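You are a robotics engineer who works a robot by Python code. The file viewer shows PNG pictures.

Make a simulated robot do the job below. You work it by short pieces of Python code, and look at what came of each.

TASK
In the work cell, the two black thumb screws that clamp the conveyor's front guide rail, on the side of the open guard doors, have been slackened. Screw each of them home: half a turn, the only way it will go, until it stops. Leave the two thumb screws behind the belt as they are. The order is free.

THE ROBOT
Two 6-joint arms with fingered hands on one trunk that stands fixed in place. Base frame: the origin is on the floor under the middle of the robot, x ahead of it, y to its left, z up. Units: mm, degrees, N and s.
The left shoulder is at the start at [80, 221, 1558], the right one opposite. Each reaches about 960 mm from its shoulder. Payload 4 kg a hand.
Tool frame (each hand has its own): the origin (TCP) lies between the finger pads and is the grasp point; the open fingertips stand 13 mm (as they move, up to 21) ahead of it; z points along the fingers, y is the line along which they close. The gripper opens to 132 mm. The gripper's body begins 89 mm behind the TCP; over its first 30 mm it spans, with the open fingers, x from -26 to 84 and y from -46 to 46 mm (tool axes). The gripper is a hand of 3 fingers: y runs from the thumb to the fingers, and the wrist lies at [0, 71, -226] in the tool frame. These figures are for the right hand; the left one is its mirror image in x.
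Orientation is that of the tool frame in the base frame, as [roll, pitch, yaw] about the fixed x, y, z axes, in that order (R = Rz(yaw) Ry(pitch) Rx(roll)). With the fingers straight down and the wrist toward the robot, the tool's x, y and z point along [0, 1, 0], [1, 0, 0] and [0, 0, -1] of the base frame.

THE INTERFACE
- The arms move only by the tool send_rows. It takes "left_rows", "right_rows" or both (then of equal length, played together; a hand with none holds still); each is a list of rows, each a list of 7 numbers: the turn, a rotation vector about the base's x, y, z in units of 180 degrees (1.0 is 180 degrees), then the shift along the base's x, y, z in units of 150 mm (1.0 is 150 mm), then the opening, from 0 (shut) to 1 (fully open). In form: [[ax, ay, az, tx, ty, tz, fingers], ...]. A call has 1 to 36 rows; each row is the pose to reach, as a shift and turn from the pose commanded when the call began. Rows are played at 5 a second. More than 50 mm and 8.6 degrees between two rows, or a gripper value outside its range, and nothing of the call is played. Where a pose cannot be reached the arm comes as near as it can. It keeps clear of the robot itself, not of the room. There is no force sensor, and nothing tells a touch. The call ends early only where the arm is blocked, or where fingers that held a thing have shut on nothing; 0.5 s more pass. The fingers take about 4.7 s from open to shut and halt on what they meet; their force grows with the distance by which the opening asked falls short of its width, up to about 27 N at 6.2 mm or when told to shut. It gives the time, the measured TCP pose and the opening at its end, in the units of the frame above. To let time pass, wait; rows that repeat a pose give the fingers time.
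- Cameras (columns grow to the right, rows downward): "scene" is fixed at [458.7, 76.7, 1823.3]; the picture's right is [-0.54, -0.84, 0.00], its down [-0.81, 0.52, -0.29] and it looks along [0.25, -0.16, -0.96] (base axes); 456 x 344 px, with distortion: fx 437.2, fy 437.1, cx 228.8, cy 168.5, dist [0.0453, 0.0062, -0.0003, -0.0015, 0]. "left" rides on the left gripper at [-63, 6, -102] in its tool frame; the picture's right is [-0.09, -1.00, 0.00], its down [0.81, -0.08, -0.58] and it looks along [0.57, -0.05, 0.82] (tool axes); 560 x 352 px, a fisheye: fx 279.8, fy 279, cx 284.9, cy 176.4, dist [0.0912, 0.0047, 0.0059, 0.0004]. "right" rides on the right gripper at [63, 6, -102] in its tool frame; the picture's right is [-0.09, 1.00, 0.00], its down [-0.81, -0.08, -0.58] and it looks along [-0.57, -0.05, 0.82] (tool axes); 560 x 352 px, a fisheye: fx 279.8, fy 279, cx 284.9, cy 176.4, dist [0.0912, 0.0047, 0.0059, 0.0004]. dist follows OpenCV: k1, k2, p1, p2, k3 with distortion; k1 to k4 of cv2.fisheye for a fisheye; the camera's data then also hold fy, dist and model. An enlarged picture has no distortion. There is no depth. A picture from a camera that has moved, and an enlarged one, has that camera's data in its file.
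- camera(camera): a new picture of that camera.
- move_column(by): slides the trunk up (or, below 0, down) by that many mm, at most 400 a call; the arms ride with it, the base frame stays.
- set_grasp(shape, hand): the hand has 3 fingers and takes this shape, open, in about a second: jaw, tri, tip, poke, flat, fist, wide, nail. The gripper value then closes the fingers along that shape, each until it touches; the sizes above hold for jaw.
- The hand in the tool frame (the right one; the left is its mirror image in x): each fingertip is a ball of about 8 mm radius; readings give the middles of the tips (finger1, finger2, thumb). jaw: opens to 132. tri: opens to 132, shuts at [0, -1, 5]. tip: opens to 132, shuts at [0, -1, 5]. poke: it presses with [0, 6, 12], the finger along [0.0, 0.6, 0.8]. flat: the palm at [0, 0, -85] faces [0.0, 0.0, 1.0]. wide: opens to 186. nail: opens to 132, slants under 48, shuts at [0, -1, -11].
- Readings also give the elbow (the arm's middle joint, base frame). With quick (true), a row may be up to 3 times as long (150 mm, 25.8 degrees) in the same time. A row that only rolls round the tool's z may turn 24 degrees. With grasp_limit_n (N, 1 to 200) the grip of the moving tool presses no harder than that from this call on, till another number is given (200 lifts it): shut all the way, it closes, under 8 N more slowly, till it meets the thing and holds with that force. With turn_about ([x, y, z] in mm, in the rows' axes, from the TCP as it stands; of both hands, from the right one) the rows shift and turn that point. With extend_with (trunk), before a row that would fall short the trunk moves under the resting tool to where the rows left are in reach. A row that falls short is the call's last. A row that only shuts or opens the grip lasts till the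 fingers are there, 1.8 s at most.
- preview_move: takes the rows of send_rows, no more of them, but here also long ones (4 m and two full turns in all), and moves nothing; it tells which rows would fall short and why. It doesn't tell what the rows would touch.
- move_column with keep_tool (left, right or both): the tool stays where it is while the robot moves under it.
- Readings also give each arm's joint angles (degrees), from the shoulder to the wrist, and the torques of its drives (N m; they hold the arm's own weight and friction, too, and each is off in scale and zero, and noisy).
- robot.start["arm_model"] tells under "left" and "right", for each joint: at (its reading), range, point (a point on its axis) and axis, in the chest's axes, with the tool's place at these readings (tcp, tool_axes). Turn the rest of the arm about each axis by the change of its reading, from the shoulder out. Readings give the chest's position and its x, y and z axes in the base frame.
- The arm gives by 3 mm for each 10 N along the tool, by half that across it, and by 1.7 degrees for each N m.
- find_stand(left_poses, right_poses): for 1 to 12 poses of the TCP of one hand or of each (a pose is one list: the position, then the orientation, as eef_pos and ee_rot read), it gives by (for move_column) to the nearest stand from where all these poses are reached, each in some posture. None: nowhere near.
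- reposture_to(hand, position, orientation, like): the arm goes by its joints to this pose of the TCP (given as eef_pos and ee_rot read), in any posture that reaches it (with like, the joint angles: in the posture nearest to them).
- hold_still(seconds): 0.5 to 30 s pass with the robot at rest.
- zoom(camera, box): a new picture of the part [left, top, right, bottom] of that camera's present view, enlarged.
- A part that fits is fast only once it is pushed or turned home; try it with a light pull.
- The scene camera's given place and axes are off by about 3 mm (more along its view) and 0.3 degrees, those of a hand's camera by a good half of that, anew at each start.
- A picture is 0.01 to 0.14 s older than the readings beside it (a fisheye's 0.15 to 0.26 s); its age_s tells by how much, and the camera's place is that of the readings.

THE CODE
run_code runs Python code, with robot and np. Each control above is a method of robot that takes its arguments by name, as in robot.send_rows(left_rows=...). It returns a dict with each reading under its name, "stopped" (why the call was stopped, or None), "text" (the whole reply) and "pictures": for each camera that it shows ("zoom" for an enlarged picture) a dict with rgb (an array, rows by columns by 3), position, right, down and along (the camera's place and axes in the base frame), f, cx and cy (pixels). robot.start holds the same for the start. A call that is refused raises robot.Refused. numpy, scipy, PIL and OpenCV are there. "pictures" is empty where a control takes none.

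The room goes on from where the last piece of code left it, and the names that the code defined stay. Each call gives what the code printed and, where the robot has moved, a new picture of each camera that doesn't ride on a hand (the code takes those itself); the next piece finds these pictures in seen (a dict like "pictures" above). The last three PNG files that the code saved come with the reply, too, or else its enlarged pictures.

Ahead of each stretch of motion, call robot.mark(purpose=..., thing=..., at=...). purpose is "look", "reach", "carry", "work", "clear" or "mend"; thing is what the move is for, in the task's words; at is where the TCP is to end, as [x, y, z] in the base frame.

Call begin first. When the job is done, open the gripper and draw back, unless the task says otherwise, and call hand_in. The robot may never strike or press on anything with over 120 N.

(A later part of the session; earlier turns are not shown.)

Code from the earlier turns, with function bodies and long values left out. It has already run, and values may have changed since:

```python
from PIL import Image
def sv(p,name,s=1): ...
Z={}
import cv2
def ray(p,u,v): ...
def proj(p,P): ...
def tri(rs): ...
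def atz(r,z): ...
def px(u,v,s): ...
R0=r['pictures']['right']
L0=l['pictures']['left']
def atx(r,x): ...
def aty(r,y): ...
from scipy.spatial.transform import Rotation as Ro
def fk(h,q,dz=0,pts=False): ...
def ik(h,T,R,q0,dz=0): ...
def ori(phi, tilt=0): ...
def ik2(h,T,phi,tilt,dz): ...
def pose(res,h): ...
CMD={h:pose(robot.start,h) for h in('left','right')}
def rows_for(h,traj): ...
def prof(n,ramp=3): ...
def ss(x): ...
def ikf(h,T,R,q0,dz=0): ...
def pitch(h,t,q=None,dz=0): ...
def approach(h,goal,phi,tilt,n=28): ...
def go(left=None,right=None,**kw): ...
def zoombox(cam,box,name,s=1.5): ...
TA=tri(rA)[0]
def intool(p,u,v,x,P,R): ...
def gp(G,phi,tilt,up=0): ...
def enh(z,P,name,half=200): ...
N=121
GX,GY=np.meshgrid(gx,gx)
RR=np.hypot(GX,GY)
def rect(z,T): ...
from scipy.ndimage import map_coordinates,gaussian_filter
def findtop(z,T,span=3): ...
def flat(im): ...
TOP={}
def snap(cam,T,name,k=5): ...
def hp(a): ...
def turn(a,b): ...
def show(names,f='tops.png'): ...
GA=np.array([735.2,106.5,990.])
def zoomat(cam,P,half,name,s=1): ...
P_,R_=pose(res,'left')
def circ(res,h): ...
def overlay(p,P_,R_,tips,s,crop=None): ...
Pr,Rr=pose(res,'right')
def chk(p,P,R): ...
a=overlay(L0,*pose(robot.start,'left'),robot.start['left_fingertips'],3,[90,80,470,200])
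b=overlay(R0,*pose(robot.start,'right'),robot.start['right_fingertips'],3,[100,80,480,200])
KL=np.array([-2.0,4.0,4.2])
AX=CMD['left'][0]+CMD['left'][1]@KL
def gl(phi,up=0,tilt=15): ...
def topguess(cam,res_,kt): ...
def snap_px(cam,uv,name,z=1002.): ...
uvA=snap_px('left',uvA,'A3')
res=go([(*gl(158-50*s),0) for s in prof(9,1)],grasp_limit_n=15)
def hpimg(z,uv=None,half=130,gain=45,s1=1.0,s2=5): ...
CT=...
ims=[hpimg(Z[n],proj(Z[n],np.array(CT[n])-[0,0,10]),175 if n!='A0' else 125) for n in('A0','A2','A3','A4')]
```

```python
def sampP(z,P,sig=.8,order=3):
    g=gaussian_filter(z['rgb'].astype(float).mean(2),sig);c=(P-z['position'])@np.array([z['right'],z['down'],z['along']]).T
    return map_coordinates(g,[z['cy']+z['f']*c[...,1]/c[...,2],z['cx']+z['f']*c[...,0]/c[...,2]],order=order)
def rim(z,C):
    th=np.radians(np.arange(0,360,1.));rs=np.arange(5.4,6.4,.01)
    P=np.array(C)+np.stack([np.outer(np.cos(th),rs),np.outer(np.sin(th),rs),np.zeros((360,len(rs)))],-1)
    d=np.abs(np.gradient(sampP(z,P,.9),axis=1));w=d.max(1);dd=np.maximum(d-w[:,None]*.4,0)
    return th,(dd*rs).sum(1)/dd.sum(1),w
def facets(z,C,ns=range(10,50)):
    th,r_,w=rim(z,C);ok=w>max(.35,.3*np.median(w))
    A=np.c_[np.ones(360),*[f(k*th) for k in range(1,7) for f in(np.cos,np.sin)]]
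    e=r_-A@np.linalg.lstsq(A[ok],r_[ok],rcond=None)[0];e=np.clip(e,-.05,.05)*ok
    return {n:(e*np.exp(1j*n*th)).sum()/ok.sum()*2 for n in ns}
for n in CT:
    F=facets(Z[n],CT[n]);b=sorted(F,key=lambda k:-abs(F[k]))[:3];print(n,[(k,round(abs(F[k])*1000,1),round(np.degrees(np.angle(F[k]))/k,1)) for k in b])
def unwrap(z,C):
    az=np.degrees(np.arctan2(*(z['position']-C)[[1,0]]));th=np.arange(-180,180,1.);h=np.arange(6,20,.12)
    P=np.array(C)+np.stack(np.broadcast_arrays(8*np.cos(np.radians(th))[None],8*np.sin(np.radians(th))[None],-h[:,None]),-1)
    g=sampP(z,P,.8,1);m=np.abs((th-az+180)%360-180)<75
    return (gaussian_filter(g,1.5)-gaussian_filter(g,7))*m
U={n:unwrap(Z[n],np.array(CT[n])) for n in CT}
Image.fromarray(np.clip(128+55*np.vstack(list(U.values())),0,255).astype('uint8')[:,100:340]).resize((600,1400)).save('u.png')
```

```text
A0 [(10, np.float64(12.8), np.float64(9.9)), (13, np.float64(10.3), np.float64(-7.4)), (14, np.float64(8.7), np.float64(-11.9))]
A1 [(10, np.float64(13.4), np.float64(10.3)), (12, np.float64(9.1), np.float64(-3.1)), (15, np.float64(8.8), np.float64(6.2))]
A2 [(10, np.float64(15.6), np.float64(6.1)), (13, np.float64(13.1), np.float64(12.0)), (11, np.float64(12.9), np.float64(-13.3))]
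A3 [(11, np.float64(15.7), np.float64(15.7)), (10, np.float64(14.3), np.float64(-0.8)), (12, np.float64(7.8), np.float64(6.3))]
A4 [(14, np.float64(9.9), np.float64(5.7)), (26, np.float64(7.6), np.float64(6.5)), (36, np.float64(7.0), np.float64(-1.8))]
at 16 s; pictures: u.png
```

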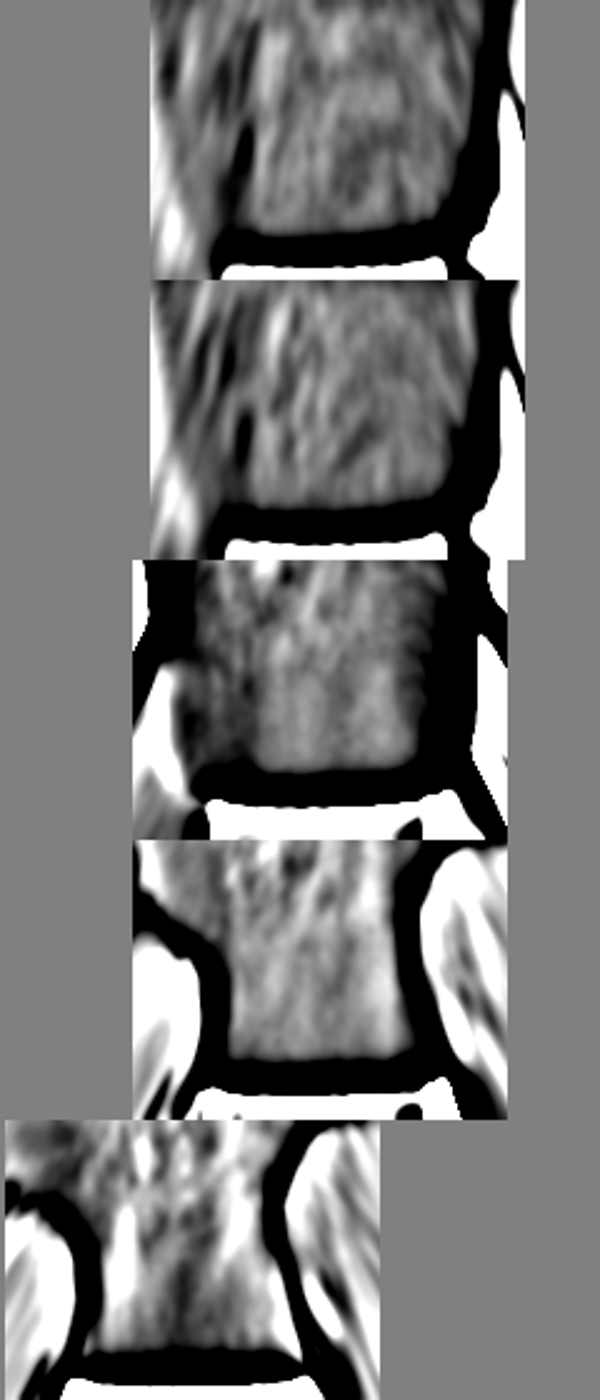

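```python
for n,uv in(('A',(583,443)),('B',(535,332))):
    C,r_,s=findtop(Z[n],atz(ray(Z[n],*px(*uv,2.5)),1003),1);CT['s'+n]=C;print(C,r_,s)
    im=rect(Z[n],C);TOP['s'+n]=flat(im)
def turn2(a,b,rad=4.8,mask=None):
    m=RR<rad
    if mask is not None: m=m&mask
    Bs=np.stack([np.ones_like(GX),GX,GY,GX*GX,GY*GY,GX*GY,RR**4,RR**8],-1)[m];Q=np.linalg.qr(Bs)[0]
    f=lambda v:v-Q@(Q.T@v)
    A=gaussian_filter(TOP[a],1.5).astype('float32');B=f(gaussian_filter(TOP[b],1.5)[m]);an=np.arange(-270,90,1.)
    c=np.array([np.corrcoef(f(cv2.warpAffine(A,cv2.getRotationMatrix2D((60,60),t,1),(N,N))[m]),B)[0,1] for t in an])
    i=c.argmax();far=np.abs((an-an[i]+180)%360-180)>30
    print(a,'->',b,'turn',an[i],'corr %.2f next %.2f at0 %.2f'%(c[i],c[far].max(),c[270]))
turn2('A0','sA');turn2('B0','sB');turn2('A0','sB');turn2('B0','sA');turn2('A0','A2');turn2('A0','A3')
show(['A0','sA','B0','sB'])
CT['B0']=[736.4,-173.3,1003];CT['B1']=[735.1,-175.5,1003]
for n in('A0','A1','A2','A3','A4','B0','B1'):
    F=facets(Z[n],CT[n],range(18,66));b=sorted(F,key=lambda k:-abs(F[k]))[:4]+[32,36,40,48];print(n,' '.join('%d:%.1f@%.1f'%(k,abs(F[k])*1000,np.degrees(np.angle(F[k]))/k) for k in b))
```

```text
[ 737.2  105.3 1003. ] 6.25 7.277769254467009
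[ 737.  -178.5 1003. ] 6.3500000000000005 6.954389283182945
A0 -> sA turn 24.0 corr 0.43 next 0.25 at0 0.16
B0 -> sB turn -122.0 corr 0.40 next 0.22 at0 0.15
A0 -> sB turn -252.0 corr 0.49 next 0.39 at0 0.26
B0 -> sA turn 43.0 corr 0.30 next 0.15 at0 -0.39
A0 -> A2 turn 16.0 corr 0.69 next 0.28 at0 0.52
A0 -> A3 turn -8.0 corr 0.71 next 0.36 at0 0.66
A0 37:6.9@0.9 18:5.0@-7.0 21:4.6@1.2 32:4.2@-4.5 32:4.2@-4.5 36:1.7@-1.7 40:2.8@4.0 48:1.1@-2.8
A1 37:6.3@1.1 26:6.0@-4.5 22:5.9@-5.5 18:5.7@-6.4 32:2.5@-4.6 36:3.1@-0.5 40:0.6@-4.0 48:0.8@2.8
A2 36:10.0@-0.9 22:7.6@0.8 31:6.8@-5.3 35:6.4@0.5 32:2.8@2.9 36:10.0@-0.9 40:3.7@2.4 48:1.4@3.0
A3 18:7.0@-2.2 29:6.9@4.2 21:6.7@3.3 22:6.7@-5.6 32:5.1@-3.0 36:5.6@-3.1 40:1.9@-3.6 48:3.4@-1.2
A4 26:7.6@6.5 36:7.0@-1.8 25:5.8@2.0 27:5.7@-2.8 32:0.8@-1.4 36:7.0@-1.8 40:4.3@2.3 48:0.7@-1.9
B0 19:8.8@0.3 18:7.1@-4.6 26:6.4@1.8 20:6.3@4.0 32:2.4@3.4 36:3.4@0.3 40:3.6@-3.4 48:1.5@0.5
B1 36:7.3@-0.5 18:7.3@-3.1 19:4.8@0.8 26:4.7@2.3 32:3.4@5.2 36:7.3@-0.5 40:1.2@-2.8 48:1.4@-3.6
at 16 s; pictures: tops.png
```

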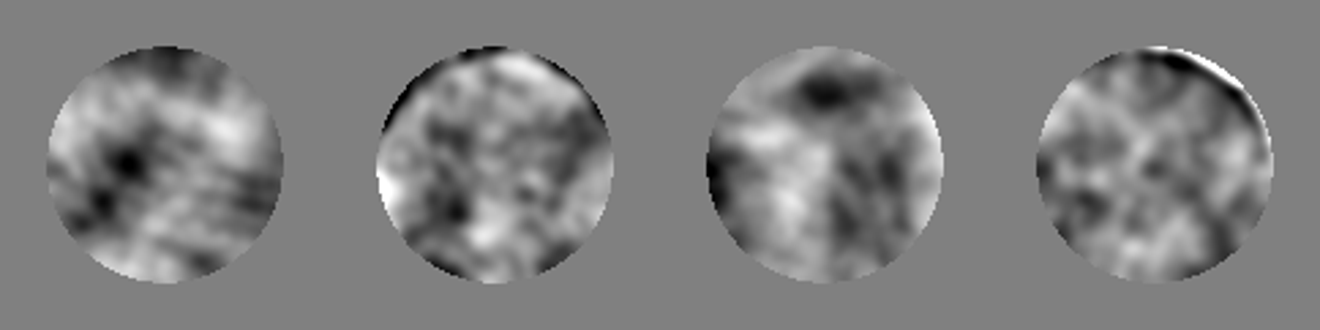

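```python
t=[(*gl(108-143*s),0) for s in prof(22,2)]
pv=robot.preview_move(left_rows=rows_for('left',t))['text'];print(pv)
if 'every row' in pv:
    res=go(t,grasp_limit_n=15)
    p=robot.camera(camera='left')['pictures']['left'];CT['A5']=snap('left',atz(ray(p,270,169),1002),'A5',6);print(proj(p,CT['A5']))
    for a in('A0','A2','A3'): turn2(a,'A5')
    print(circ(res,'left'))
    F=facets(Z['A5'],CT['A5'],[36]);print(abs(F[36])*1000,np.degrees(np.angle(F[36]))/36)
    zoomat('left',TA,70,'L4',1.5);zoomat('right',GA,33,'R4',1.5);show(['A0','A2','A5'])
```

```text
every row is in reach
left fingertips at the last pose, as now bent (base frame): [[737.0, 95.0, 992.0], [739.0, 124.0, 991.0], [725.0, 119.0, 988.0]]
time: 20.8
left_eef_pos: [730.5, 116.0, 992.4]
left_ee_rot: [165.2, 0.3, 55.2]
left_grip_width: 2.9
left_shape: jaw
left_fingertips: [[-12.1, 14.6, 5.9], [12.6, -3.6, 0.8], [0.6, -8.7, 3.7]]
left_joint angles: [-9.5, 53.0, 0.0, 37.4, -11.2, -112.9, -27.6]
left_joint torques: [-3.54, 22.12, -0.74, 7.46, 0.39, 0.02, -0.36]
left_elbow: [395.6, 168.3, 1269.7]
right_eef_pos: [731.9, -180.0, 1055.3]
right_ee_rot: [179.7, -0.1, -98.9]
right_grip_width: 48.0
right_shape: jaw
right_fingertips: [[12.0, 32.0, 5.1], [-12.3, 31.9, 5.3], [0.1, -32.9, 4.4]]
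right_joint angles: [-5.2, 36.0, 0.0, 77.5, -9.4, -74.7, -166.6]
right_joint torques: [-0.48, 23.07, 0.28, 7.76, -0.2, 0.35, -0.08]
right_elbow: [328.9, -196.5, 1183.2]
left joints allow a turn about the tool's z of: [140.0, -200.0]
trunk travel left (down, up): [-716.0, 124.0]
chest position: [6.2, 0.5, 1463.4]
chest axes: [[1.0, 0.0, -0.004], [0.0, 1.0, -0.0004], [0.004, 0.0004, 1.0]]
A5 centre [ 734.6  114.1 1002. ] r 5.85 score 7.5 std 5.90 self-corr 1.00
[269.4 169.5]
A0 -> A5 turn -207.0 corr 0.60 next 0.48 at0 0.01
A2 -> A5 turn -222.0 corr 0.35 next 0.23 at0 0.14
A3 -> A5 turn -192.0 corr 0.57 next 0.53 at0 -0.31
(array([1.8, 7.2, 5.2]), np.float64(15.769795404798936), array([738.3, 112.8]), array([990.5, 990.6, 986.6]))
6.345998117143412 4.120244449439918
at 21 s; pictures: scene, L4.png, R4.png, tops.png
```

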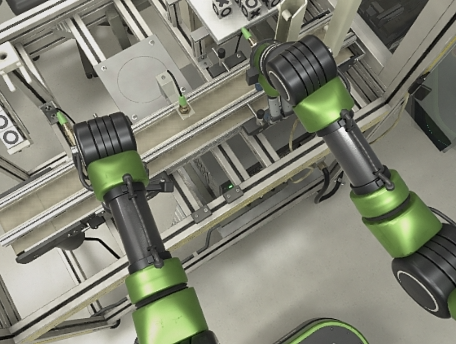

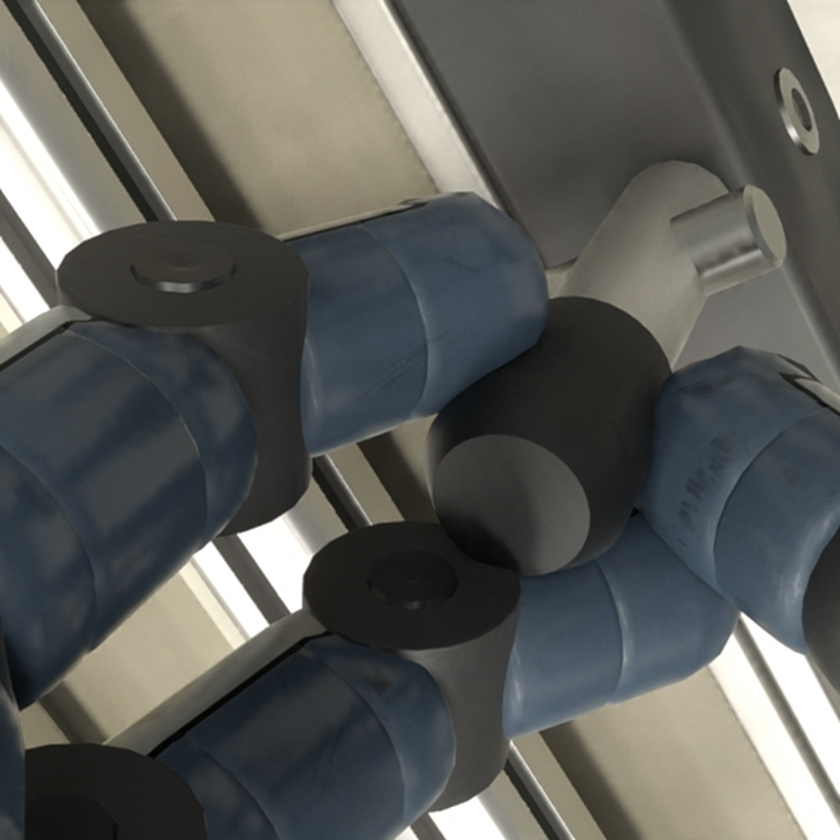

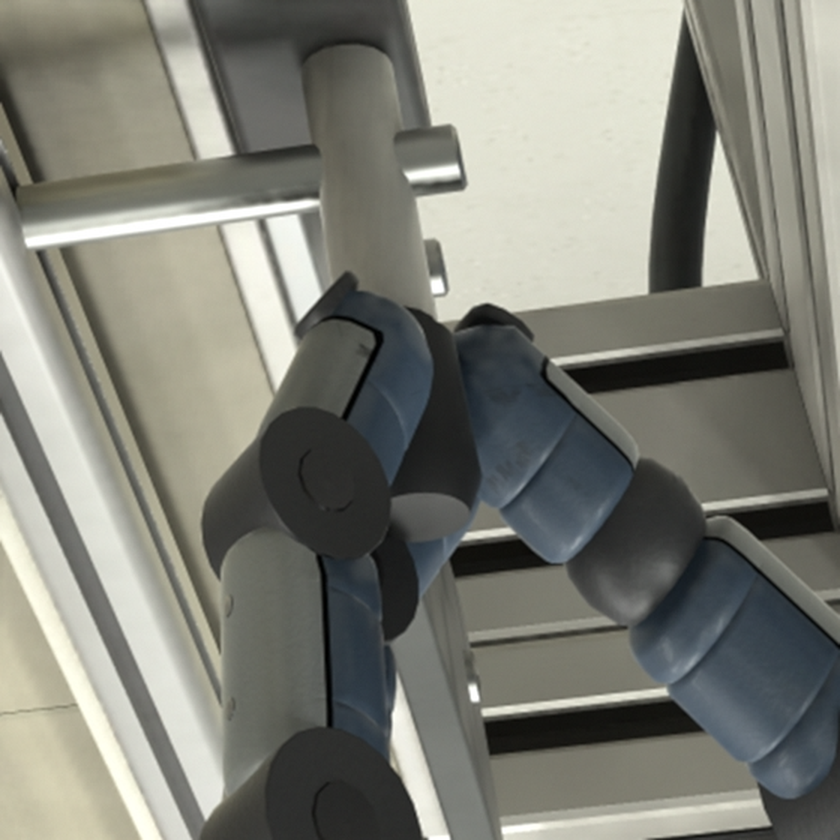

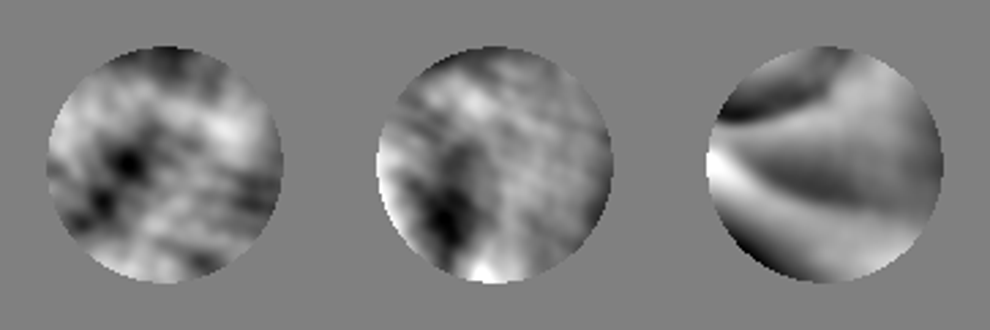

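```python
from scipy.ndimage import gaussian_filter1d
def edge(z,C,r0,dr=.45):
    th=np.radians(np.arange(0,360,.5));rs=np.arange(r0-dr,r0+dr,.01)
    P=np.array(C)+np.stack([np.outer(np.cos(th),rs),np.outer(np.sin(th),rs),np.zeros((720,len(rs)))],-1)
    d=np.abs(np.gradient(sampP(z,P,1.1),axis=1));w=d.max(1);dd=np.maximum(d-w[:,None]*.5,0)
    r_=(dd*rs).sum(1)/dd.sum(1);sp=np.sqrt((dd*(rs-r_[:,None])**2).sum(1)/dd.sum(1))
    return th,r_,w*(sp<.09)
def phase(z,C,r0=5.9,n=36,plot=None):
    th,r_,w=edge(z,C,r0);e=r_-gaussian_filter1d(r_,10,mode='wrap')
    from scipy.ndimage import minimum_filter1d,maximum_filter1d
    w=np.minimum(minimum_filter1d(w,21,mode='wrap'),2)*(maximum_filter1d(abs(e),21,mode='wrap')<.04)
    F=(e*w*np.exp(1j*n*th)).sum()/max(w.sum(),1e-9)*2
    if plot is not None: plot.append((e,w))
    return F,w.sum()
def stack(cam,C,half=38,k=6):
    p=robot.camera(camera=cam)['pictures'][cam];u,v=proj(p,np.array(C)-[0,0,8]);zs=[]
    for i in range(k):
        h=half+2*i;a,b=int(u)-h+[0,5,-6,4,-7,9][i],int(v)-h+[0,3,6,-7,-4,2][i]
        zs.append(robot.zoom(camera=cam,box=[a,b,a+2*h,b+2*h])['pictures']['zoom'])
    return zs
ST={'A5':stack('left',CT['A5'])};print([z['f'] for z in ST['A5']],[z['rgb'].shape for z in ST['A5']])
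pl=[]
for n in('A0','A1','A2','A3','A4','A5','B0','B1'):
    F,w=phase(Z[n],CT[n],plot=pl);sp={k:abs(phase(Z[n],CT[n],n=k)[0]) for k in(24,28,30,32,36,40,48)};print(n,'%.1f @ %.1f w%.0f'%(abs(F)*1e3,np.degrees(np.angle(F))/36,w),{k:round(float(v)*1e3,1) for k,v in sp.items()})
for z in ST['A5']:
    F,w=phase(z,CT['A5']);print('%.1f @ %.1f w%.0f'%(abs(F)*1e3,np.degrees(np.angle(F))/36,w))
def plotit(pl):
    im=np.full((130*len(pl),1440,3),255,'uint8')
    for x in range(0,1440,40): im[:,x]=220
    for i,(e,w) in enumerate(pl):
        for j in range(719): cv2.line(im,(2*j,int(130*i+65-np.clip(e[j]*2000,-60,60))),(2*j+2,int(130*i+65-np.clip(e[j+1]*2000,-60,60))),(0,0,0) if w[j]>.3 else (255,180,180))
    Image.fromarray(im).save('p.png')
plotit(pl)
```

```text
[2024.9, 1928.4, 1827.2, 1740.9, 1660.2, 1598.7] [(560, 560, 3), (560, 560, 3), (560, 560, 3), (560, 560, 3), (560, 560, 3), (560, 560, 3)]
A0 1.2 @ -1.0 w670 {24: 0.4, 28: 4.1, 30: 3.5, 32: 2.2, 36: 1.2, 40: 0.7, 48: 0.2}
A1 2.7 @ -0.3 w654 {24: 1.9, 28: 2.2, 30: 2.4, 32: 2.0, 36: 2.7, 40: 0.8, 48: 0.6}
A2 8.0 @ -0.7 w198 {24: 3.0, 28: 2.6, 30: 0.7, 32: 2.1, 36: 8.0, 40: 0.8, 48: 3.4}
A3 6.3 @ -1.4 w196 {24: 1.1, 28: 0.6, 30: 2.4, 32: 2.7, 36: 6.3, 40: 1.0, 48: 1.3}
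A4 7.7 @ -1.3 w894 {24: 1.7, 28: 0.1, 30: 0.1, 32: 2.3, 36: 7.7, 40: 1.7, 48: 0.1}
A5 8.6 @ 3.8 w687 {24: 0.4, 28: 0.8, 30: 0.6, 32: 0.8, 36: 8.6, 40: 0.3, 48: 0.9}
B0 5.8 @ -0.1 w486 {24: 1.1, 28: 2.1, 30: 0.3, 32: 1.5, 36: 5.8, 40: 1.1, 48: 1.4}
B1 7.2 @ -0.1 w456 {24: 0.4, 28: 0.2, 30: 0.8, 32: 0.6, 36: 7.2, 40: 0.7, 48: 1.0}
7.4 @ 3.9 w736
7.8 @ 4.1 w698
7.6 @ 4.1 w680
8.4 @ 4.0 w660
7.2 @ 4.1 w669
8.9 @ 3.9 w623
at 21 s; pictures: p.png
```

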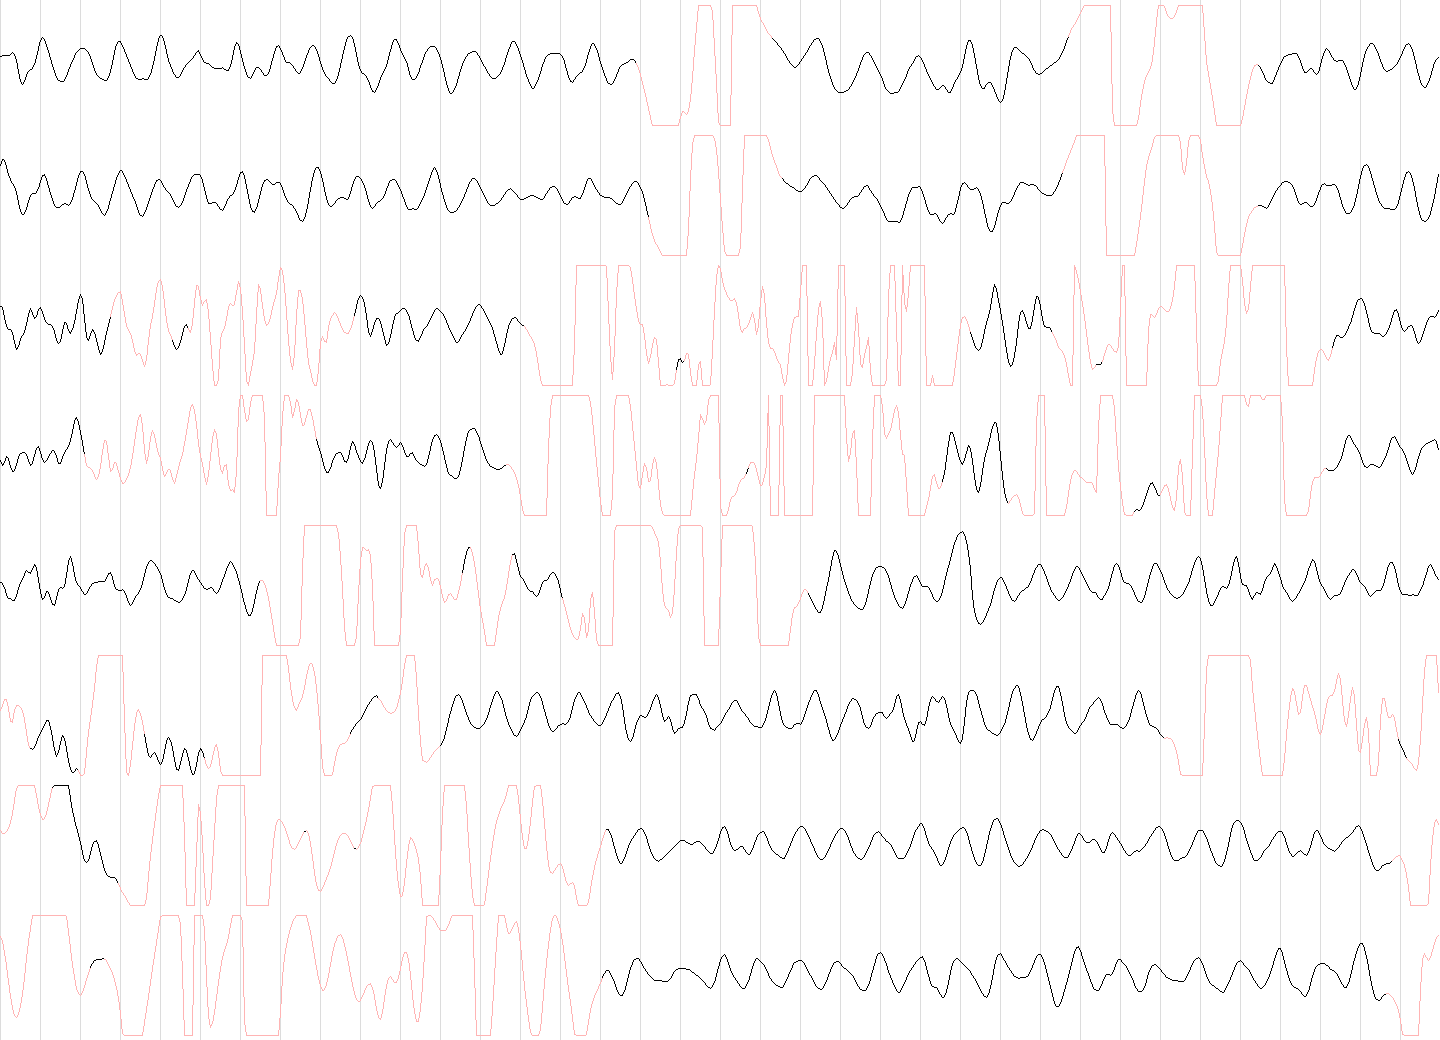

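```python
def measure(cam,uv,name,z=1002):
    p=robot.camera(camera=cam)['pictures'][cam];CT[name]=snap(cam,atz(ray(p,*uv),z),name,6);ST[name]=stack(cam,CT[name])
    F=np.mean([phase(q,CT[name])[0] for q in ST[name]]);print(name,'px',proj(p,CT[name]),'facet amp %.1f phase %.1f'%(abs(F)*1e3,np.degrees(np.angle(F))/36))
res=go([(*gl(-35-17*s),0) for s in prof(4,1)],grasp_limit_n=15)
measure('left',(269,169),'A6');zoomat('left',TA,70,'L4',1.5)
```

```text
time: 22.2
left_eef_pos: [732.8, 118.1, 993.0]
left_ee_rot: [165.2, 0.5, 38.0]
left_grip_width: 1.5
left_shape: jaw
left_fingertips: [[-12.1, 14.6, 5.9], [12.0, -4.6, 0.4], [-0.4, -8.4, 2.7]]
left_joint angles: [-9.6, 53.1, 0.0, 37.1, -17.2, -108.7, -45.3]
left_joint torques: [-5.17, 24.52, 0.2, 8.15, 0.69, 0.32, -0.31]
left_elbow: [398.1, 167.5, 1267.4]
right_eef_pos: [731.5, -180.0, 1055.3]
right_ee_rot: [179.7, -0.1, -98.9]
right_grip_width: 48.0
right_shape: jaw
right_fingertips: [[12.0, 32.0, 5.1], [-12.3, 31.9, 5.3], [0.1, -32.9, 4.4]]
right_joint angles: [-5.2, 36.0, 0.0, 77.6, -9.4, -74.7, -166.5]
right_joint torques: [-0.64, 23.82, 0.41, 7.84, -0.21, 0.31, -0.05]
right_elbow: [328.9, -196.5, 1183.2]
left joints allow a turn about the tool's z of: [130.0, -20.0]
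trunk travel left (down, up): [-716.0, 124.0]
chest position: [5.6, 1.2, 1463.2]
chest axes: [[1.0, 0.0002, -0.004], [-0.0002, 1.0, -0.0007], [0.004, 0.0007, 1.0]]
A6 centre [ 734.7  114.9 1002. ] r 5.90 score 7.1 std 5.23 self-corr 1.00
A6 px [269.8 169.5] facet amp 6.4 phase 3.7
at 22 s; pictures: scene, L4.png
```

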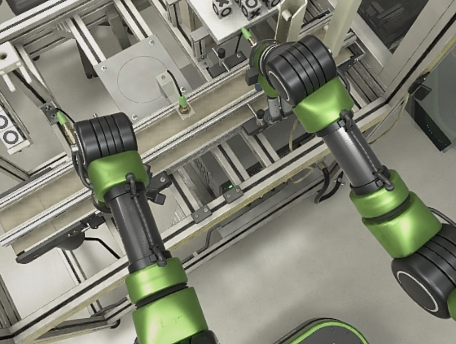

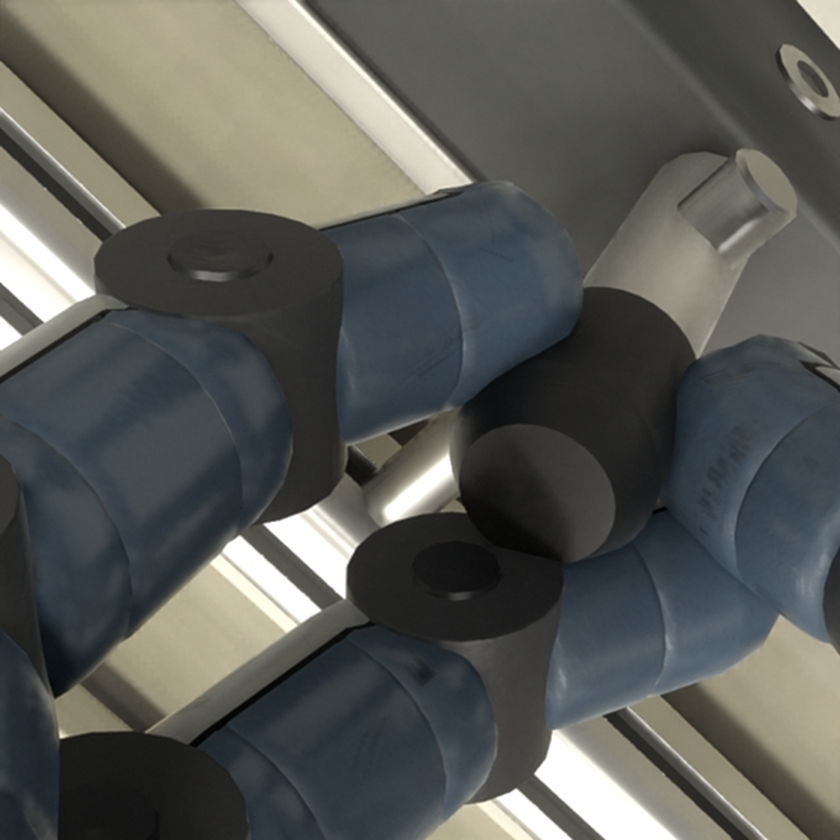

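```python
robot.mark(purpose='clear',thing='left front thumb screw',at=[640,200,1060])
res=go([(*gl(-52),.25)])
measure('left',(271,169),'A7');zoomat('left',TA,70,'L4',1.5);zoomat('right',GA,33,'R4',1.5)
for a in('A0','A2','A3','sA'): turn2(a,'A7');turn(a,'A7')
TOP['A7r']=TOP['A7'][::-1,::-1];show(['A0','A2','A7','A7r'])
```

```text
time: 23.8
left_eef_pos: [732.8, 116.1, 993.6]
left_ee_rot: [164.9, 0.0, 37.9]
left_grip_width: 31.9
left_shape: jaw
left_fingertips: [[-11.5, 24.9, 5.1], [11.4, 25.7, 5.7], [-0.3, -24.4, 3.4]]
left_joint angles: [-9.8, 52.5, 0.0, 38.4, -17.4, -108.8, -45.2]
left_joint torques: [-0.68, 21.5, -0.61, 7.73, -0.38, 0.03, 0.01]
left_elbow: [393.7, 166.2, 1265.0]
right_eef_pos: [731.7, -180.4, 1055.1]
right_ee_rot: [179.7, 0.0, -98.9]
right_grip_width: 48.0
right_shape: jaw
right_fingertips: [[12.0, 32.0, 5.1], [-12.3, 31.9, 5.3], [0.1, -32.9, 4.4]]
right_joint angles: [-5.2, 36.1, 0.0, 77.5, -9.4, -74.7, -166.5]
right_joint torques: [-0.85, 23.49, 0.05, 7.76, -0.18, 0.29, -0.06]
right_elbow: [328.9, -196.5, 1183.2]
left joints allow a turn about the tool's z of: [130.0, -20.0]
trunk travel left (down, up): [-716.0, 124.0]
chest position: [6.4, -0.7, 1463.7]
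chest axes: [[1.0, -0.0001, -0.0041], [0.0001, 1.0, 0.0], [0.0041, 0.0, 1.0]]
A7 centre [ 735.7  116.3 1002. ] r 5.85 score 7.9 std 0.49 self-corr 0.94
A7 px [273.8 173.9] facet amp 7.1 phase -4.5
A0 -> A7 turn 33.0 corr 0.55 next 0.32 at0 -0.02
A0 -> A7 turn (ccw+) 26.0 corr 0.27 next 0.11
A2 -> A7 turn 18.0 corr 0.44 next 0.20 at0 0.35
A2 -> A7 turn (ccw+) -22.0 corr 0.28 next 0.27
A3 -> A7 turn 56.0 corr 0.39 next 0.35 at0 -0.18
A3 -> A7 turn (ccw+) -19.0 corr 0.16 next 0.15
sA -> A7 turn 6.0 corr 0.42 next 0.22 at0 0.39
sA -> A7 turn (ccw+) 5.0 corr 0.23 next 0.19
at 24 s; pictures: scene, L4.png, R4.png, tops.png
```

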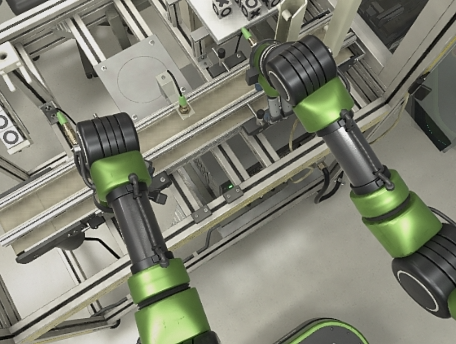

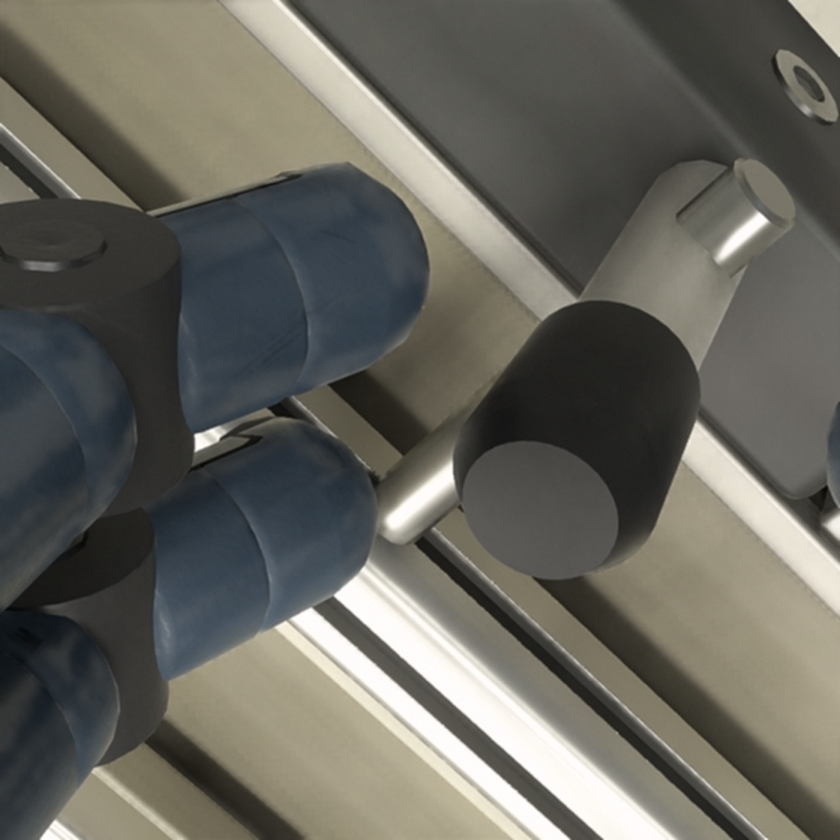

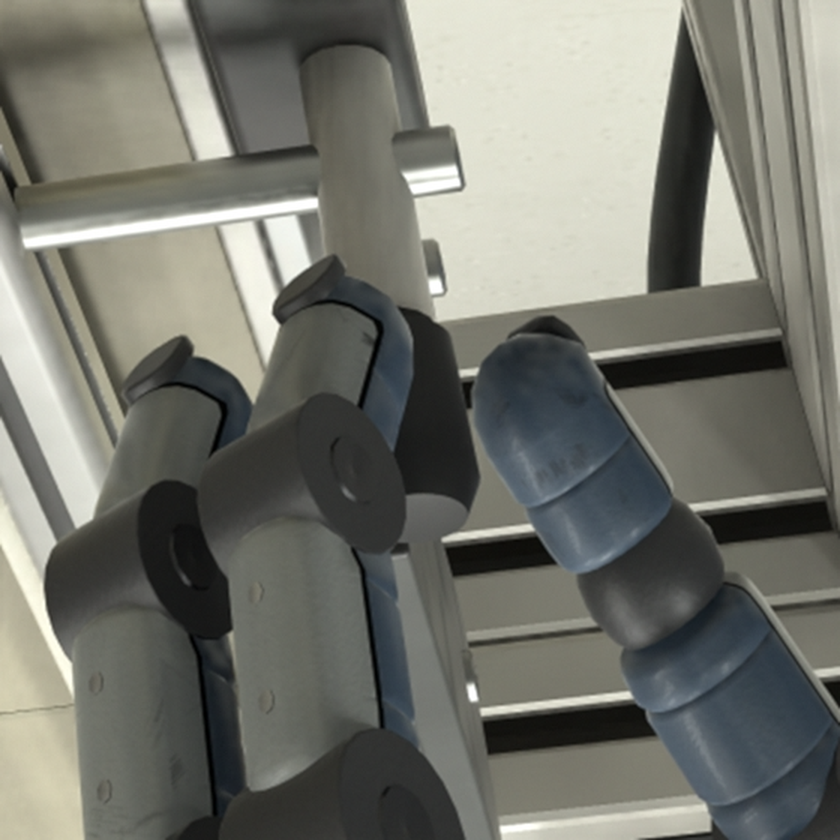

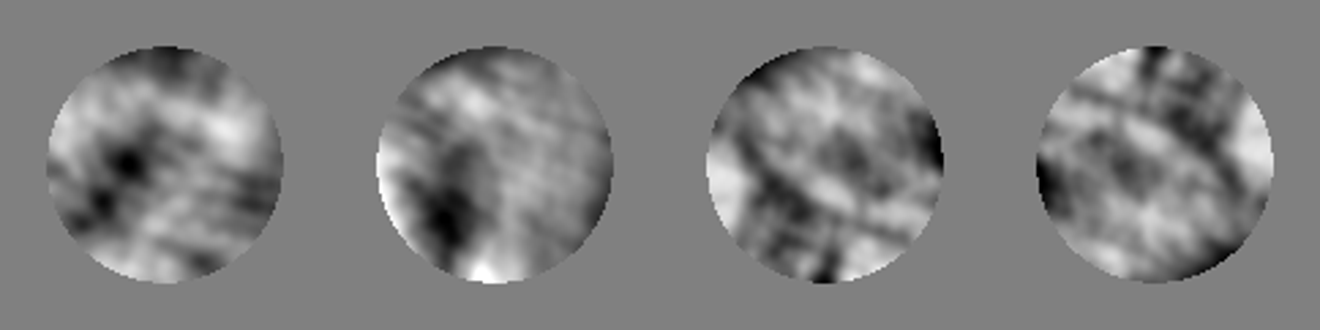

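```python
def surf(z,C,rot=0):
    # whole knob flattened: top disc, chamfer and side as rings, seen from above; up=+x
    n=520;g=np.linspace(-21,21,n);X,Y=np.meshgrid(g,g);s=np.hypot(X,Y);a=np.arctan2(-X,-Y)+np.radians(rot)
    r_=np.interp(s,[0,5.9,11.3,30],[0,5.9,7.9,7.9]);h=np.interp(s,[0,5.9,11.3,30],[0,0,5,23.7])
    P=np.array(C)+np.stack([r_*np.cos(a),r_*np.sin(a),-h],-1)
    az=np.arctan2(*(z['position']-C)[[1,0]]);m=(s<5.9)|(np.cos(a-az)>np.where(s<11.3,-.2,.25))
    return sampP(z,P,.8,1),m
def hs(zs,C,rot=0,s1=1.2,s2=5,gain=70):
    g=np.mean([surf(z,np.array(C),rot)[0] for z in zs],0);m=surf(zs[0],np.array(C),rot)[1]
    return np.clip(128+gain*(gaussian_filter(g,s1)-gaussian_filter(g,s2))*m,0,255).astype('uint8')
a=[hs([Z['A2']],CT['A2']),hs([Z['A3']],CT['A3']),hs([Z['A4']],CT['A4'],-51)]
b=[hs(ST['A5'],CT['A5'],-186),hs(ST['A6'],CT['A6'],-186),hs(ST['A7'],CT['A7'],-184.5)]
Image.fromarray(np.vstack([np.hstack([q[:360,:400] for q in a]),np.hstack([q[:360,:400] for q in b])])).resize((1800,1080),Image.BICUBIC).save('h.png')
for n,pts in(('R1b',[(388,207),(459,701)]),('R3',[(338,36),(407,506)]),('R4',[(347,45),(420,518)])):
    q=[aty(ray(Z[n],*px(*p_,1.5)),y) for p_,y in zip(pts,(104,110))];print(n,q,q[1][2]-q[0][2])
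```

```text
R1b [array([735. , 104. , 944.9]), array([ 736.5,  110. , 1001.9])] 56.99288164837958
R3 [array([735.6, 104. , 942.9]), array([ 736.8,  110. , 1000. ])] 57.11660137618651
R4 [array([734.6, 104. , 945.5]), array([ 735.5,  110. , 1002.4])] 56.93837816651774
at 24 s; pictures: h.png
```

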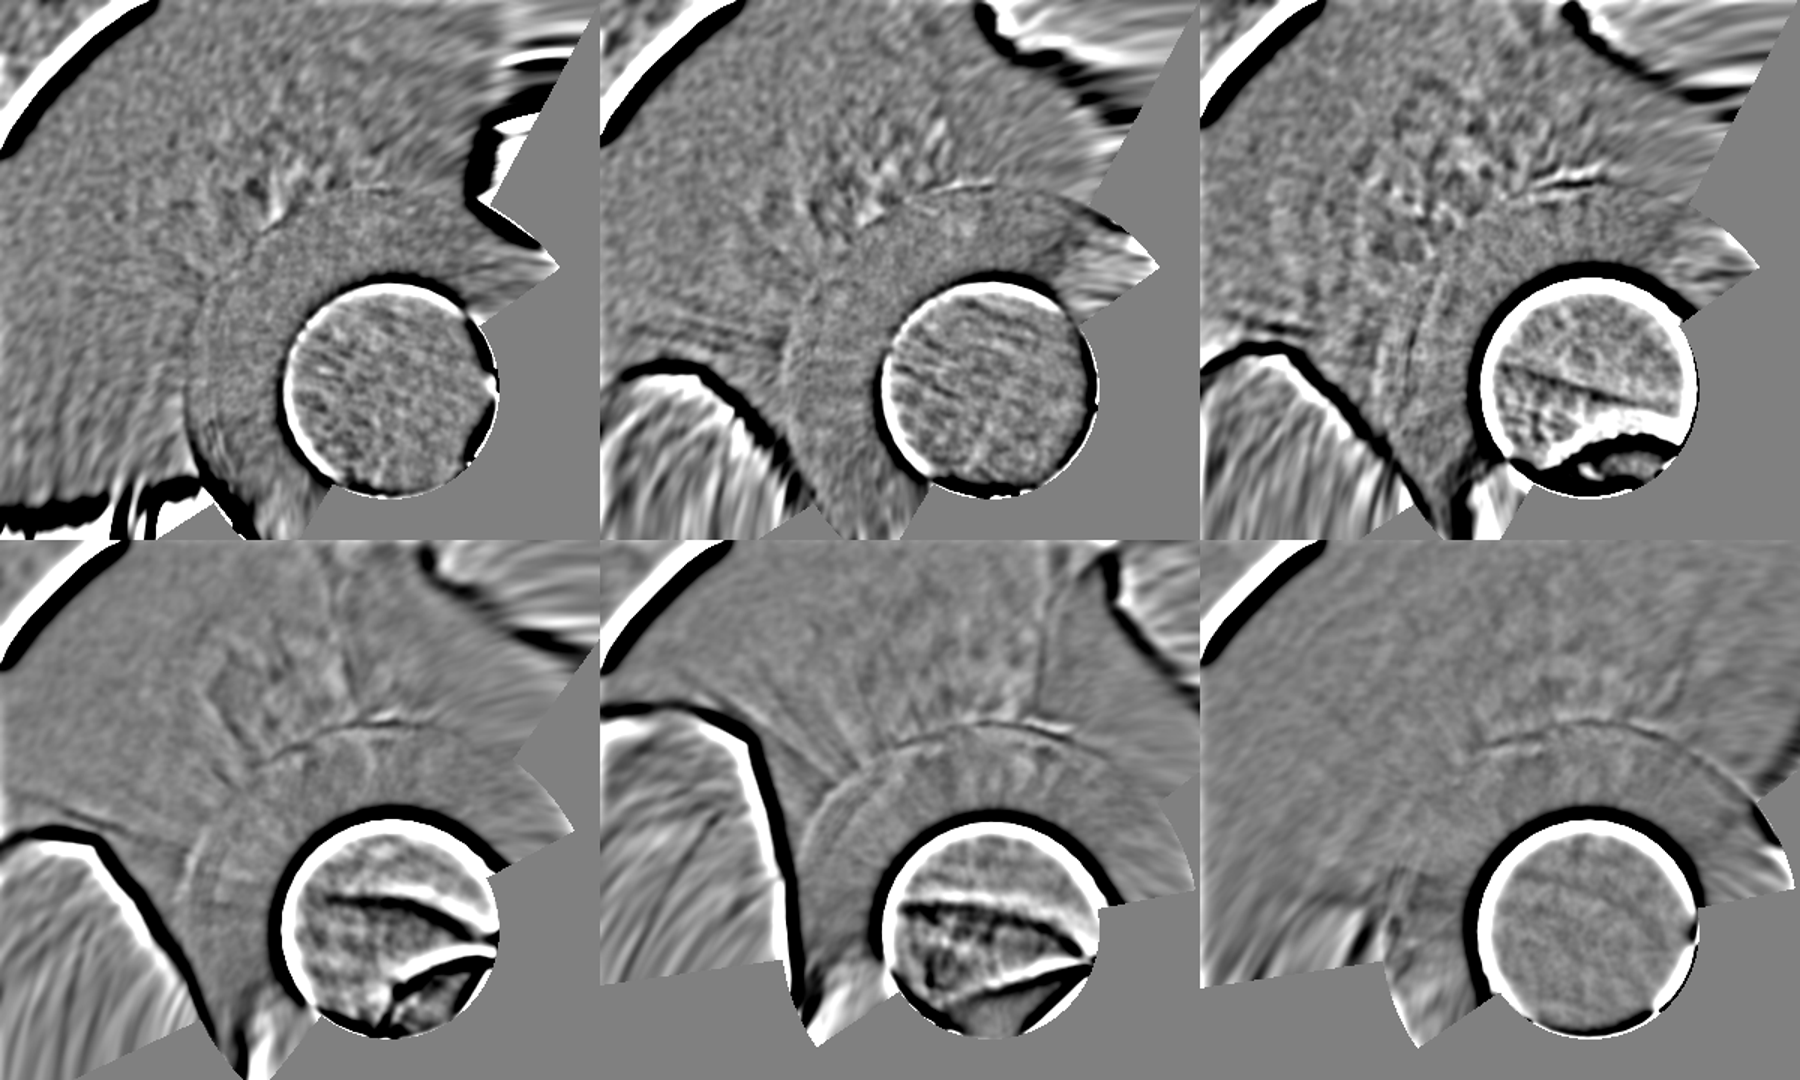

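```python
for P,phi,tilt in(([670,190,1055],-100,10),([680,190,1050],-110,10),([670,190,1055],-110,5)):
    print(P,phi,tilt,[ik2('left',np.array(P,float),phi,tilt,dz) for dz in(-95,-210)])
GB=np.array([735.0,-173.6,990.])
for dz in(-190,-205):
  for p in(172,120,80,76,72):
    q,e=ik2('right',gp(GB,p,-10)[0],p,-10,dz);print(dz,p,q,round(e,1))
```

```text
[670, 190, 1055] -100 10 [(array([  -5.9,   37.5,    0. ,   75.9,  -31.6, -108.1, -105.6]), np.float64(2.87790529506671e-13)), (array([  -5.7,   45.1,    0. ,   79.9,  -34.3, -115. , -113.5]), np.float64(26.073107192558496))]
[680, 190, 1050] -110 10 [(array([  -5.7,   38. ,    0. ,   74.1,  -29.7, -102.2, -113.3]), np.float64(2.713159524945381e-13)), (array([  -5.7,   45.5,    0. ,   80.8,  -32.2, -114.4, -121. ]), np.float64(5.794711217625303e-11))]
[670, 190, 1055] -110 5 [(array([  -7.8,   35.7,    0. ,   78.4,  -35.1, -102.9, -113.8]), np.float64(3.549171327263861e-13)), (array([  -7.8,   43.6,    0. ,   84.9,  -38. , -114.5, -122.8]), np.float64(2.4557325587190247e-13))]
-190 172 [  -6.5   32.6    0.    86.3  -11.8  -70.2 -166.5] 0.0
-190 120 [ -13.2   43.     0.    67.6  -47.2  -91.1 -116.3] 0.0
-190 80 [ -12.9   61.1    0.    32.6  -48.6 -109.8  -77.8] 0.0
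-190 76 [ -12.6   64.7    0.    25.4  -46.8 -110.1  -72.2] 0.0
-190 72 [ -12.3   71.1    0.    12.1  -44.  -107.8  -64.3] 1.3
-205 172 [  -6.5   33.5    0.    87.4  -11.7  -72.2 -166.9] 0.0
-205 120 [ -13.2   43.7    0.    68.8  -47.2  -92.4 -117.8] 0.0
-205 80 [ -12.9   61.     0.    35.4  -49.4 -111.5  -79.9] 0.0
-205 76 [ -12.6   64.     0.    29.3  -47.8 -112.3  -74.8] 0.0
-205 72 [ -12.3   68.6    0.    19.9  -45.4 -111.7  -68.2] 0.0
at 24 s; pictures: none, as the robot has not moved
```

```python
P0=CMD['left'][0];Pe=np.array([680,190,1048.]);n=13;t=[]
for i in range(n):
    s=(i+1)/n;P=P0.copy();P[2]+=(Pe[2]-P0[2])*ss(s/.55);w=ss((s-.28)/.72);P[:2]+=(Pe[:2]-P0[:2])*w
    t.append((P,ori(-52-70*np.r_[0,0,prof(11,2)][i],15-5*w),.25+.25*w))
print(ik2('left',Pe,-122,10,-205))
pv=robot.preview_move(left_rows=rows_for('left',t))['text'];print(pv)
if 'every row' in pv:
    robot.mark(purpose='clear',thing='left front thumb screw',at=Pe.tolist())
    res=go(t)
    GB=np.array([735.1,-172.8,990.5])
    def gr(phi,k=KL,tilt=-10):
        R=ori(phi,tilt);return GB-R@k,R
    robot.mark(purpose='reach',thing='right front thumb screw',at=[round(float(v),1) for v in gr(173)[0]])
    res=robot.move_column(by=-110,keep_tool='both');print(res['text'])
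    zoombox('scene',[100,155,176,212],'A_after',2.5)
    C,r_,s=findtop(Z['A_after'],CT['sA'],1);TOP['sA1']=flat(rect(Z['A_after'],C));print(C);turn2('sA','sA1')
    p=robot.camera(camera='right')['pictures']['right'];measure('right',proj(p,[735.5,-174,1002]),'B2');show(['sA','sA1','B0','B2'])
```

```text
(array([  -5.5,   44.1,    0. ,   82.3,  -28.3, -109.5, -130.1]), np.float64(2.5831308503763417e-13))
every row is in reach
left fingertips at the last pose, as now bent (base frame): [[656.0, 176.0, 1047.0], [676.0, 162.0, 1046.0], [693.0, 211.0, 1039.0]]
time: 27.1
left_eef_pos: [679.1, 191.8, 1047.6]
left_ee_rot: [170.0, 0.1, -32.1]
left_grip_width: 65.3
left_shape: jaw
left_fingertips: [[-11.7, 40.3, 4.9], [12.0, 40.5, 5.0], [0.0, -41.8, 4.1]]
left_joint angles: [-5.4, 36.2, 0.0, 77.2, -26.9, -97.7, -124.0]
left_joint torques: [-1.21, 19.47, -0.08, 7.22, -0.41, 0.36, 0.06]
left_elbow: [329.9, 200.8, 1184.1]
right_eef_pos: [731.4, -179.0, 1056.8]
right_ee_rot: [179.7, 0.0, -98.9]
right_grip_width: 48.0
right_shape: jaw
right_fingertips: [[12.0, 32.0, 5.1], [-12.3, 31.9, 5.3], [0.1, -32.9, 4.4]]
right_joint angles: [-5.2, 36.1, 0.0, 77.4, -9.4, -74.7, -166.5]
right_joint torques: [-0.33, 23.52, 0.44, 7.53, -0.18, 0.37, -0.11]
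right_elbow: [332.3, -196.0, 1181.9]
left joints allow a turn about the tool's z of: [50.0, -40.0]
trunk travel left (down, up): [-716.0, 124.0]
chest position: [4.5, -0.7, 1463.0]
chest axes: [[1.0, 0.0, -0.0036], [0.0, 1.0, 0.0], [0.0036, 0.0, 1.0]]
time: 29.2
left_eef_pos: [680.8, 190.8, 1047.5]
left_ee_rot: [170.0, 0.0, -32.2]
left_grip_width: 65.3
left_shape: jaw
left_fingertips: [[-11.7, 40.3, 4.9], [12.0, 40.5, 5.0], [0.0, -41.8, 4.1]]
left_joint angles: [-5.5, 43.4, 0.0, 83.8, -28.4, -110.0, -130.6]
left_joint torques: [-0.55, 20.54, -0.15, 7.3, -0.47, 0.22, -0.15]
left_elbow: [361.3, 195.0, 1107.1]
right_eef_pos: [732.1, -179.1, 1056.5]
right_ee_rot: [179.7, 0.0, -98.9]
right_grip_width: 48.0
right_shape: jaw
right_fingertips: [[12.0, 32.0, 5.1], [-12.3, 31.9, 5.3], [0.1, -32.9, 4.4]]
right_joint angles: [-5.2, 43.4, 0.0, 84.0, -9.1, -88.3, -168.7]
right_joint torques: [-0.09, 25.72, 0.37, 7.15, -0.09, 0.29, -0.12]
right_elbow: [363.8, -193.9, 1108.8]
trunk travel left (down, up): [-606.0, 234.0]
chest position: [6.0, 0.2, 1354.9]
chest axes: [[1.0, 0.0, -0.004], [0.0, 1.0, 0.0], [0.004, 0.0, 1.0]]
[ 737.2  105.2 1003. ]
sA -> sA1 turn 8.0 corr 0.49 next 0.22 at0 0.43
B2 centre [ 735.4 -173.5 1002. ] r 6.05 score 7.7 std 0.65 self-corr 0.94
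B2 px [279.2 121.4] facet amp 4.7 phase 0.4
at 29 s; pictures: scene, A_after.png, tops.png
```

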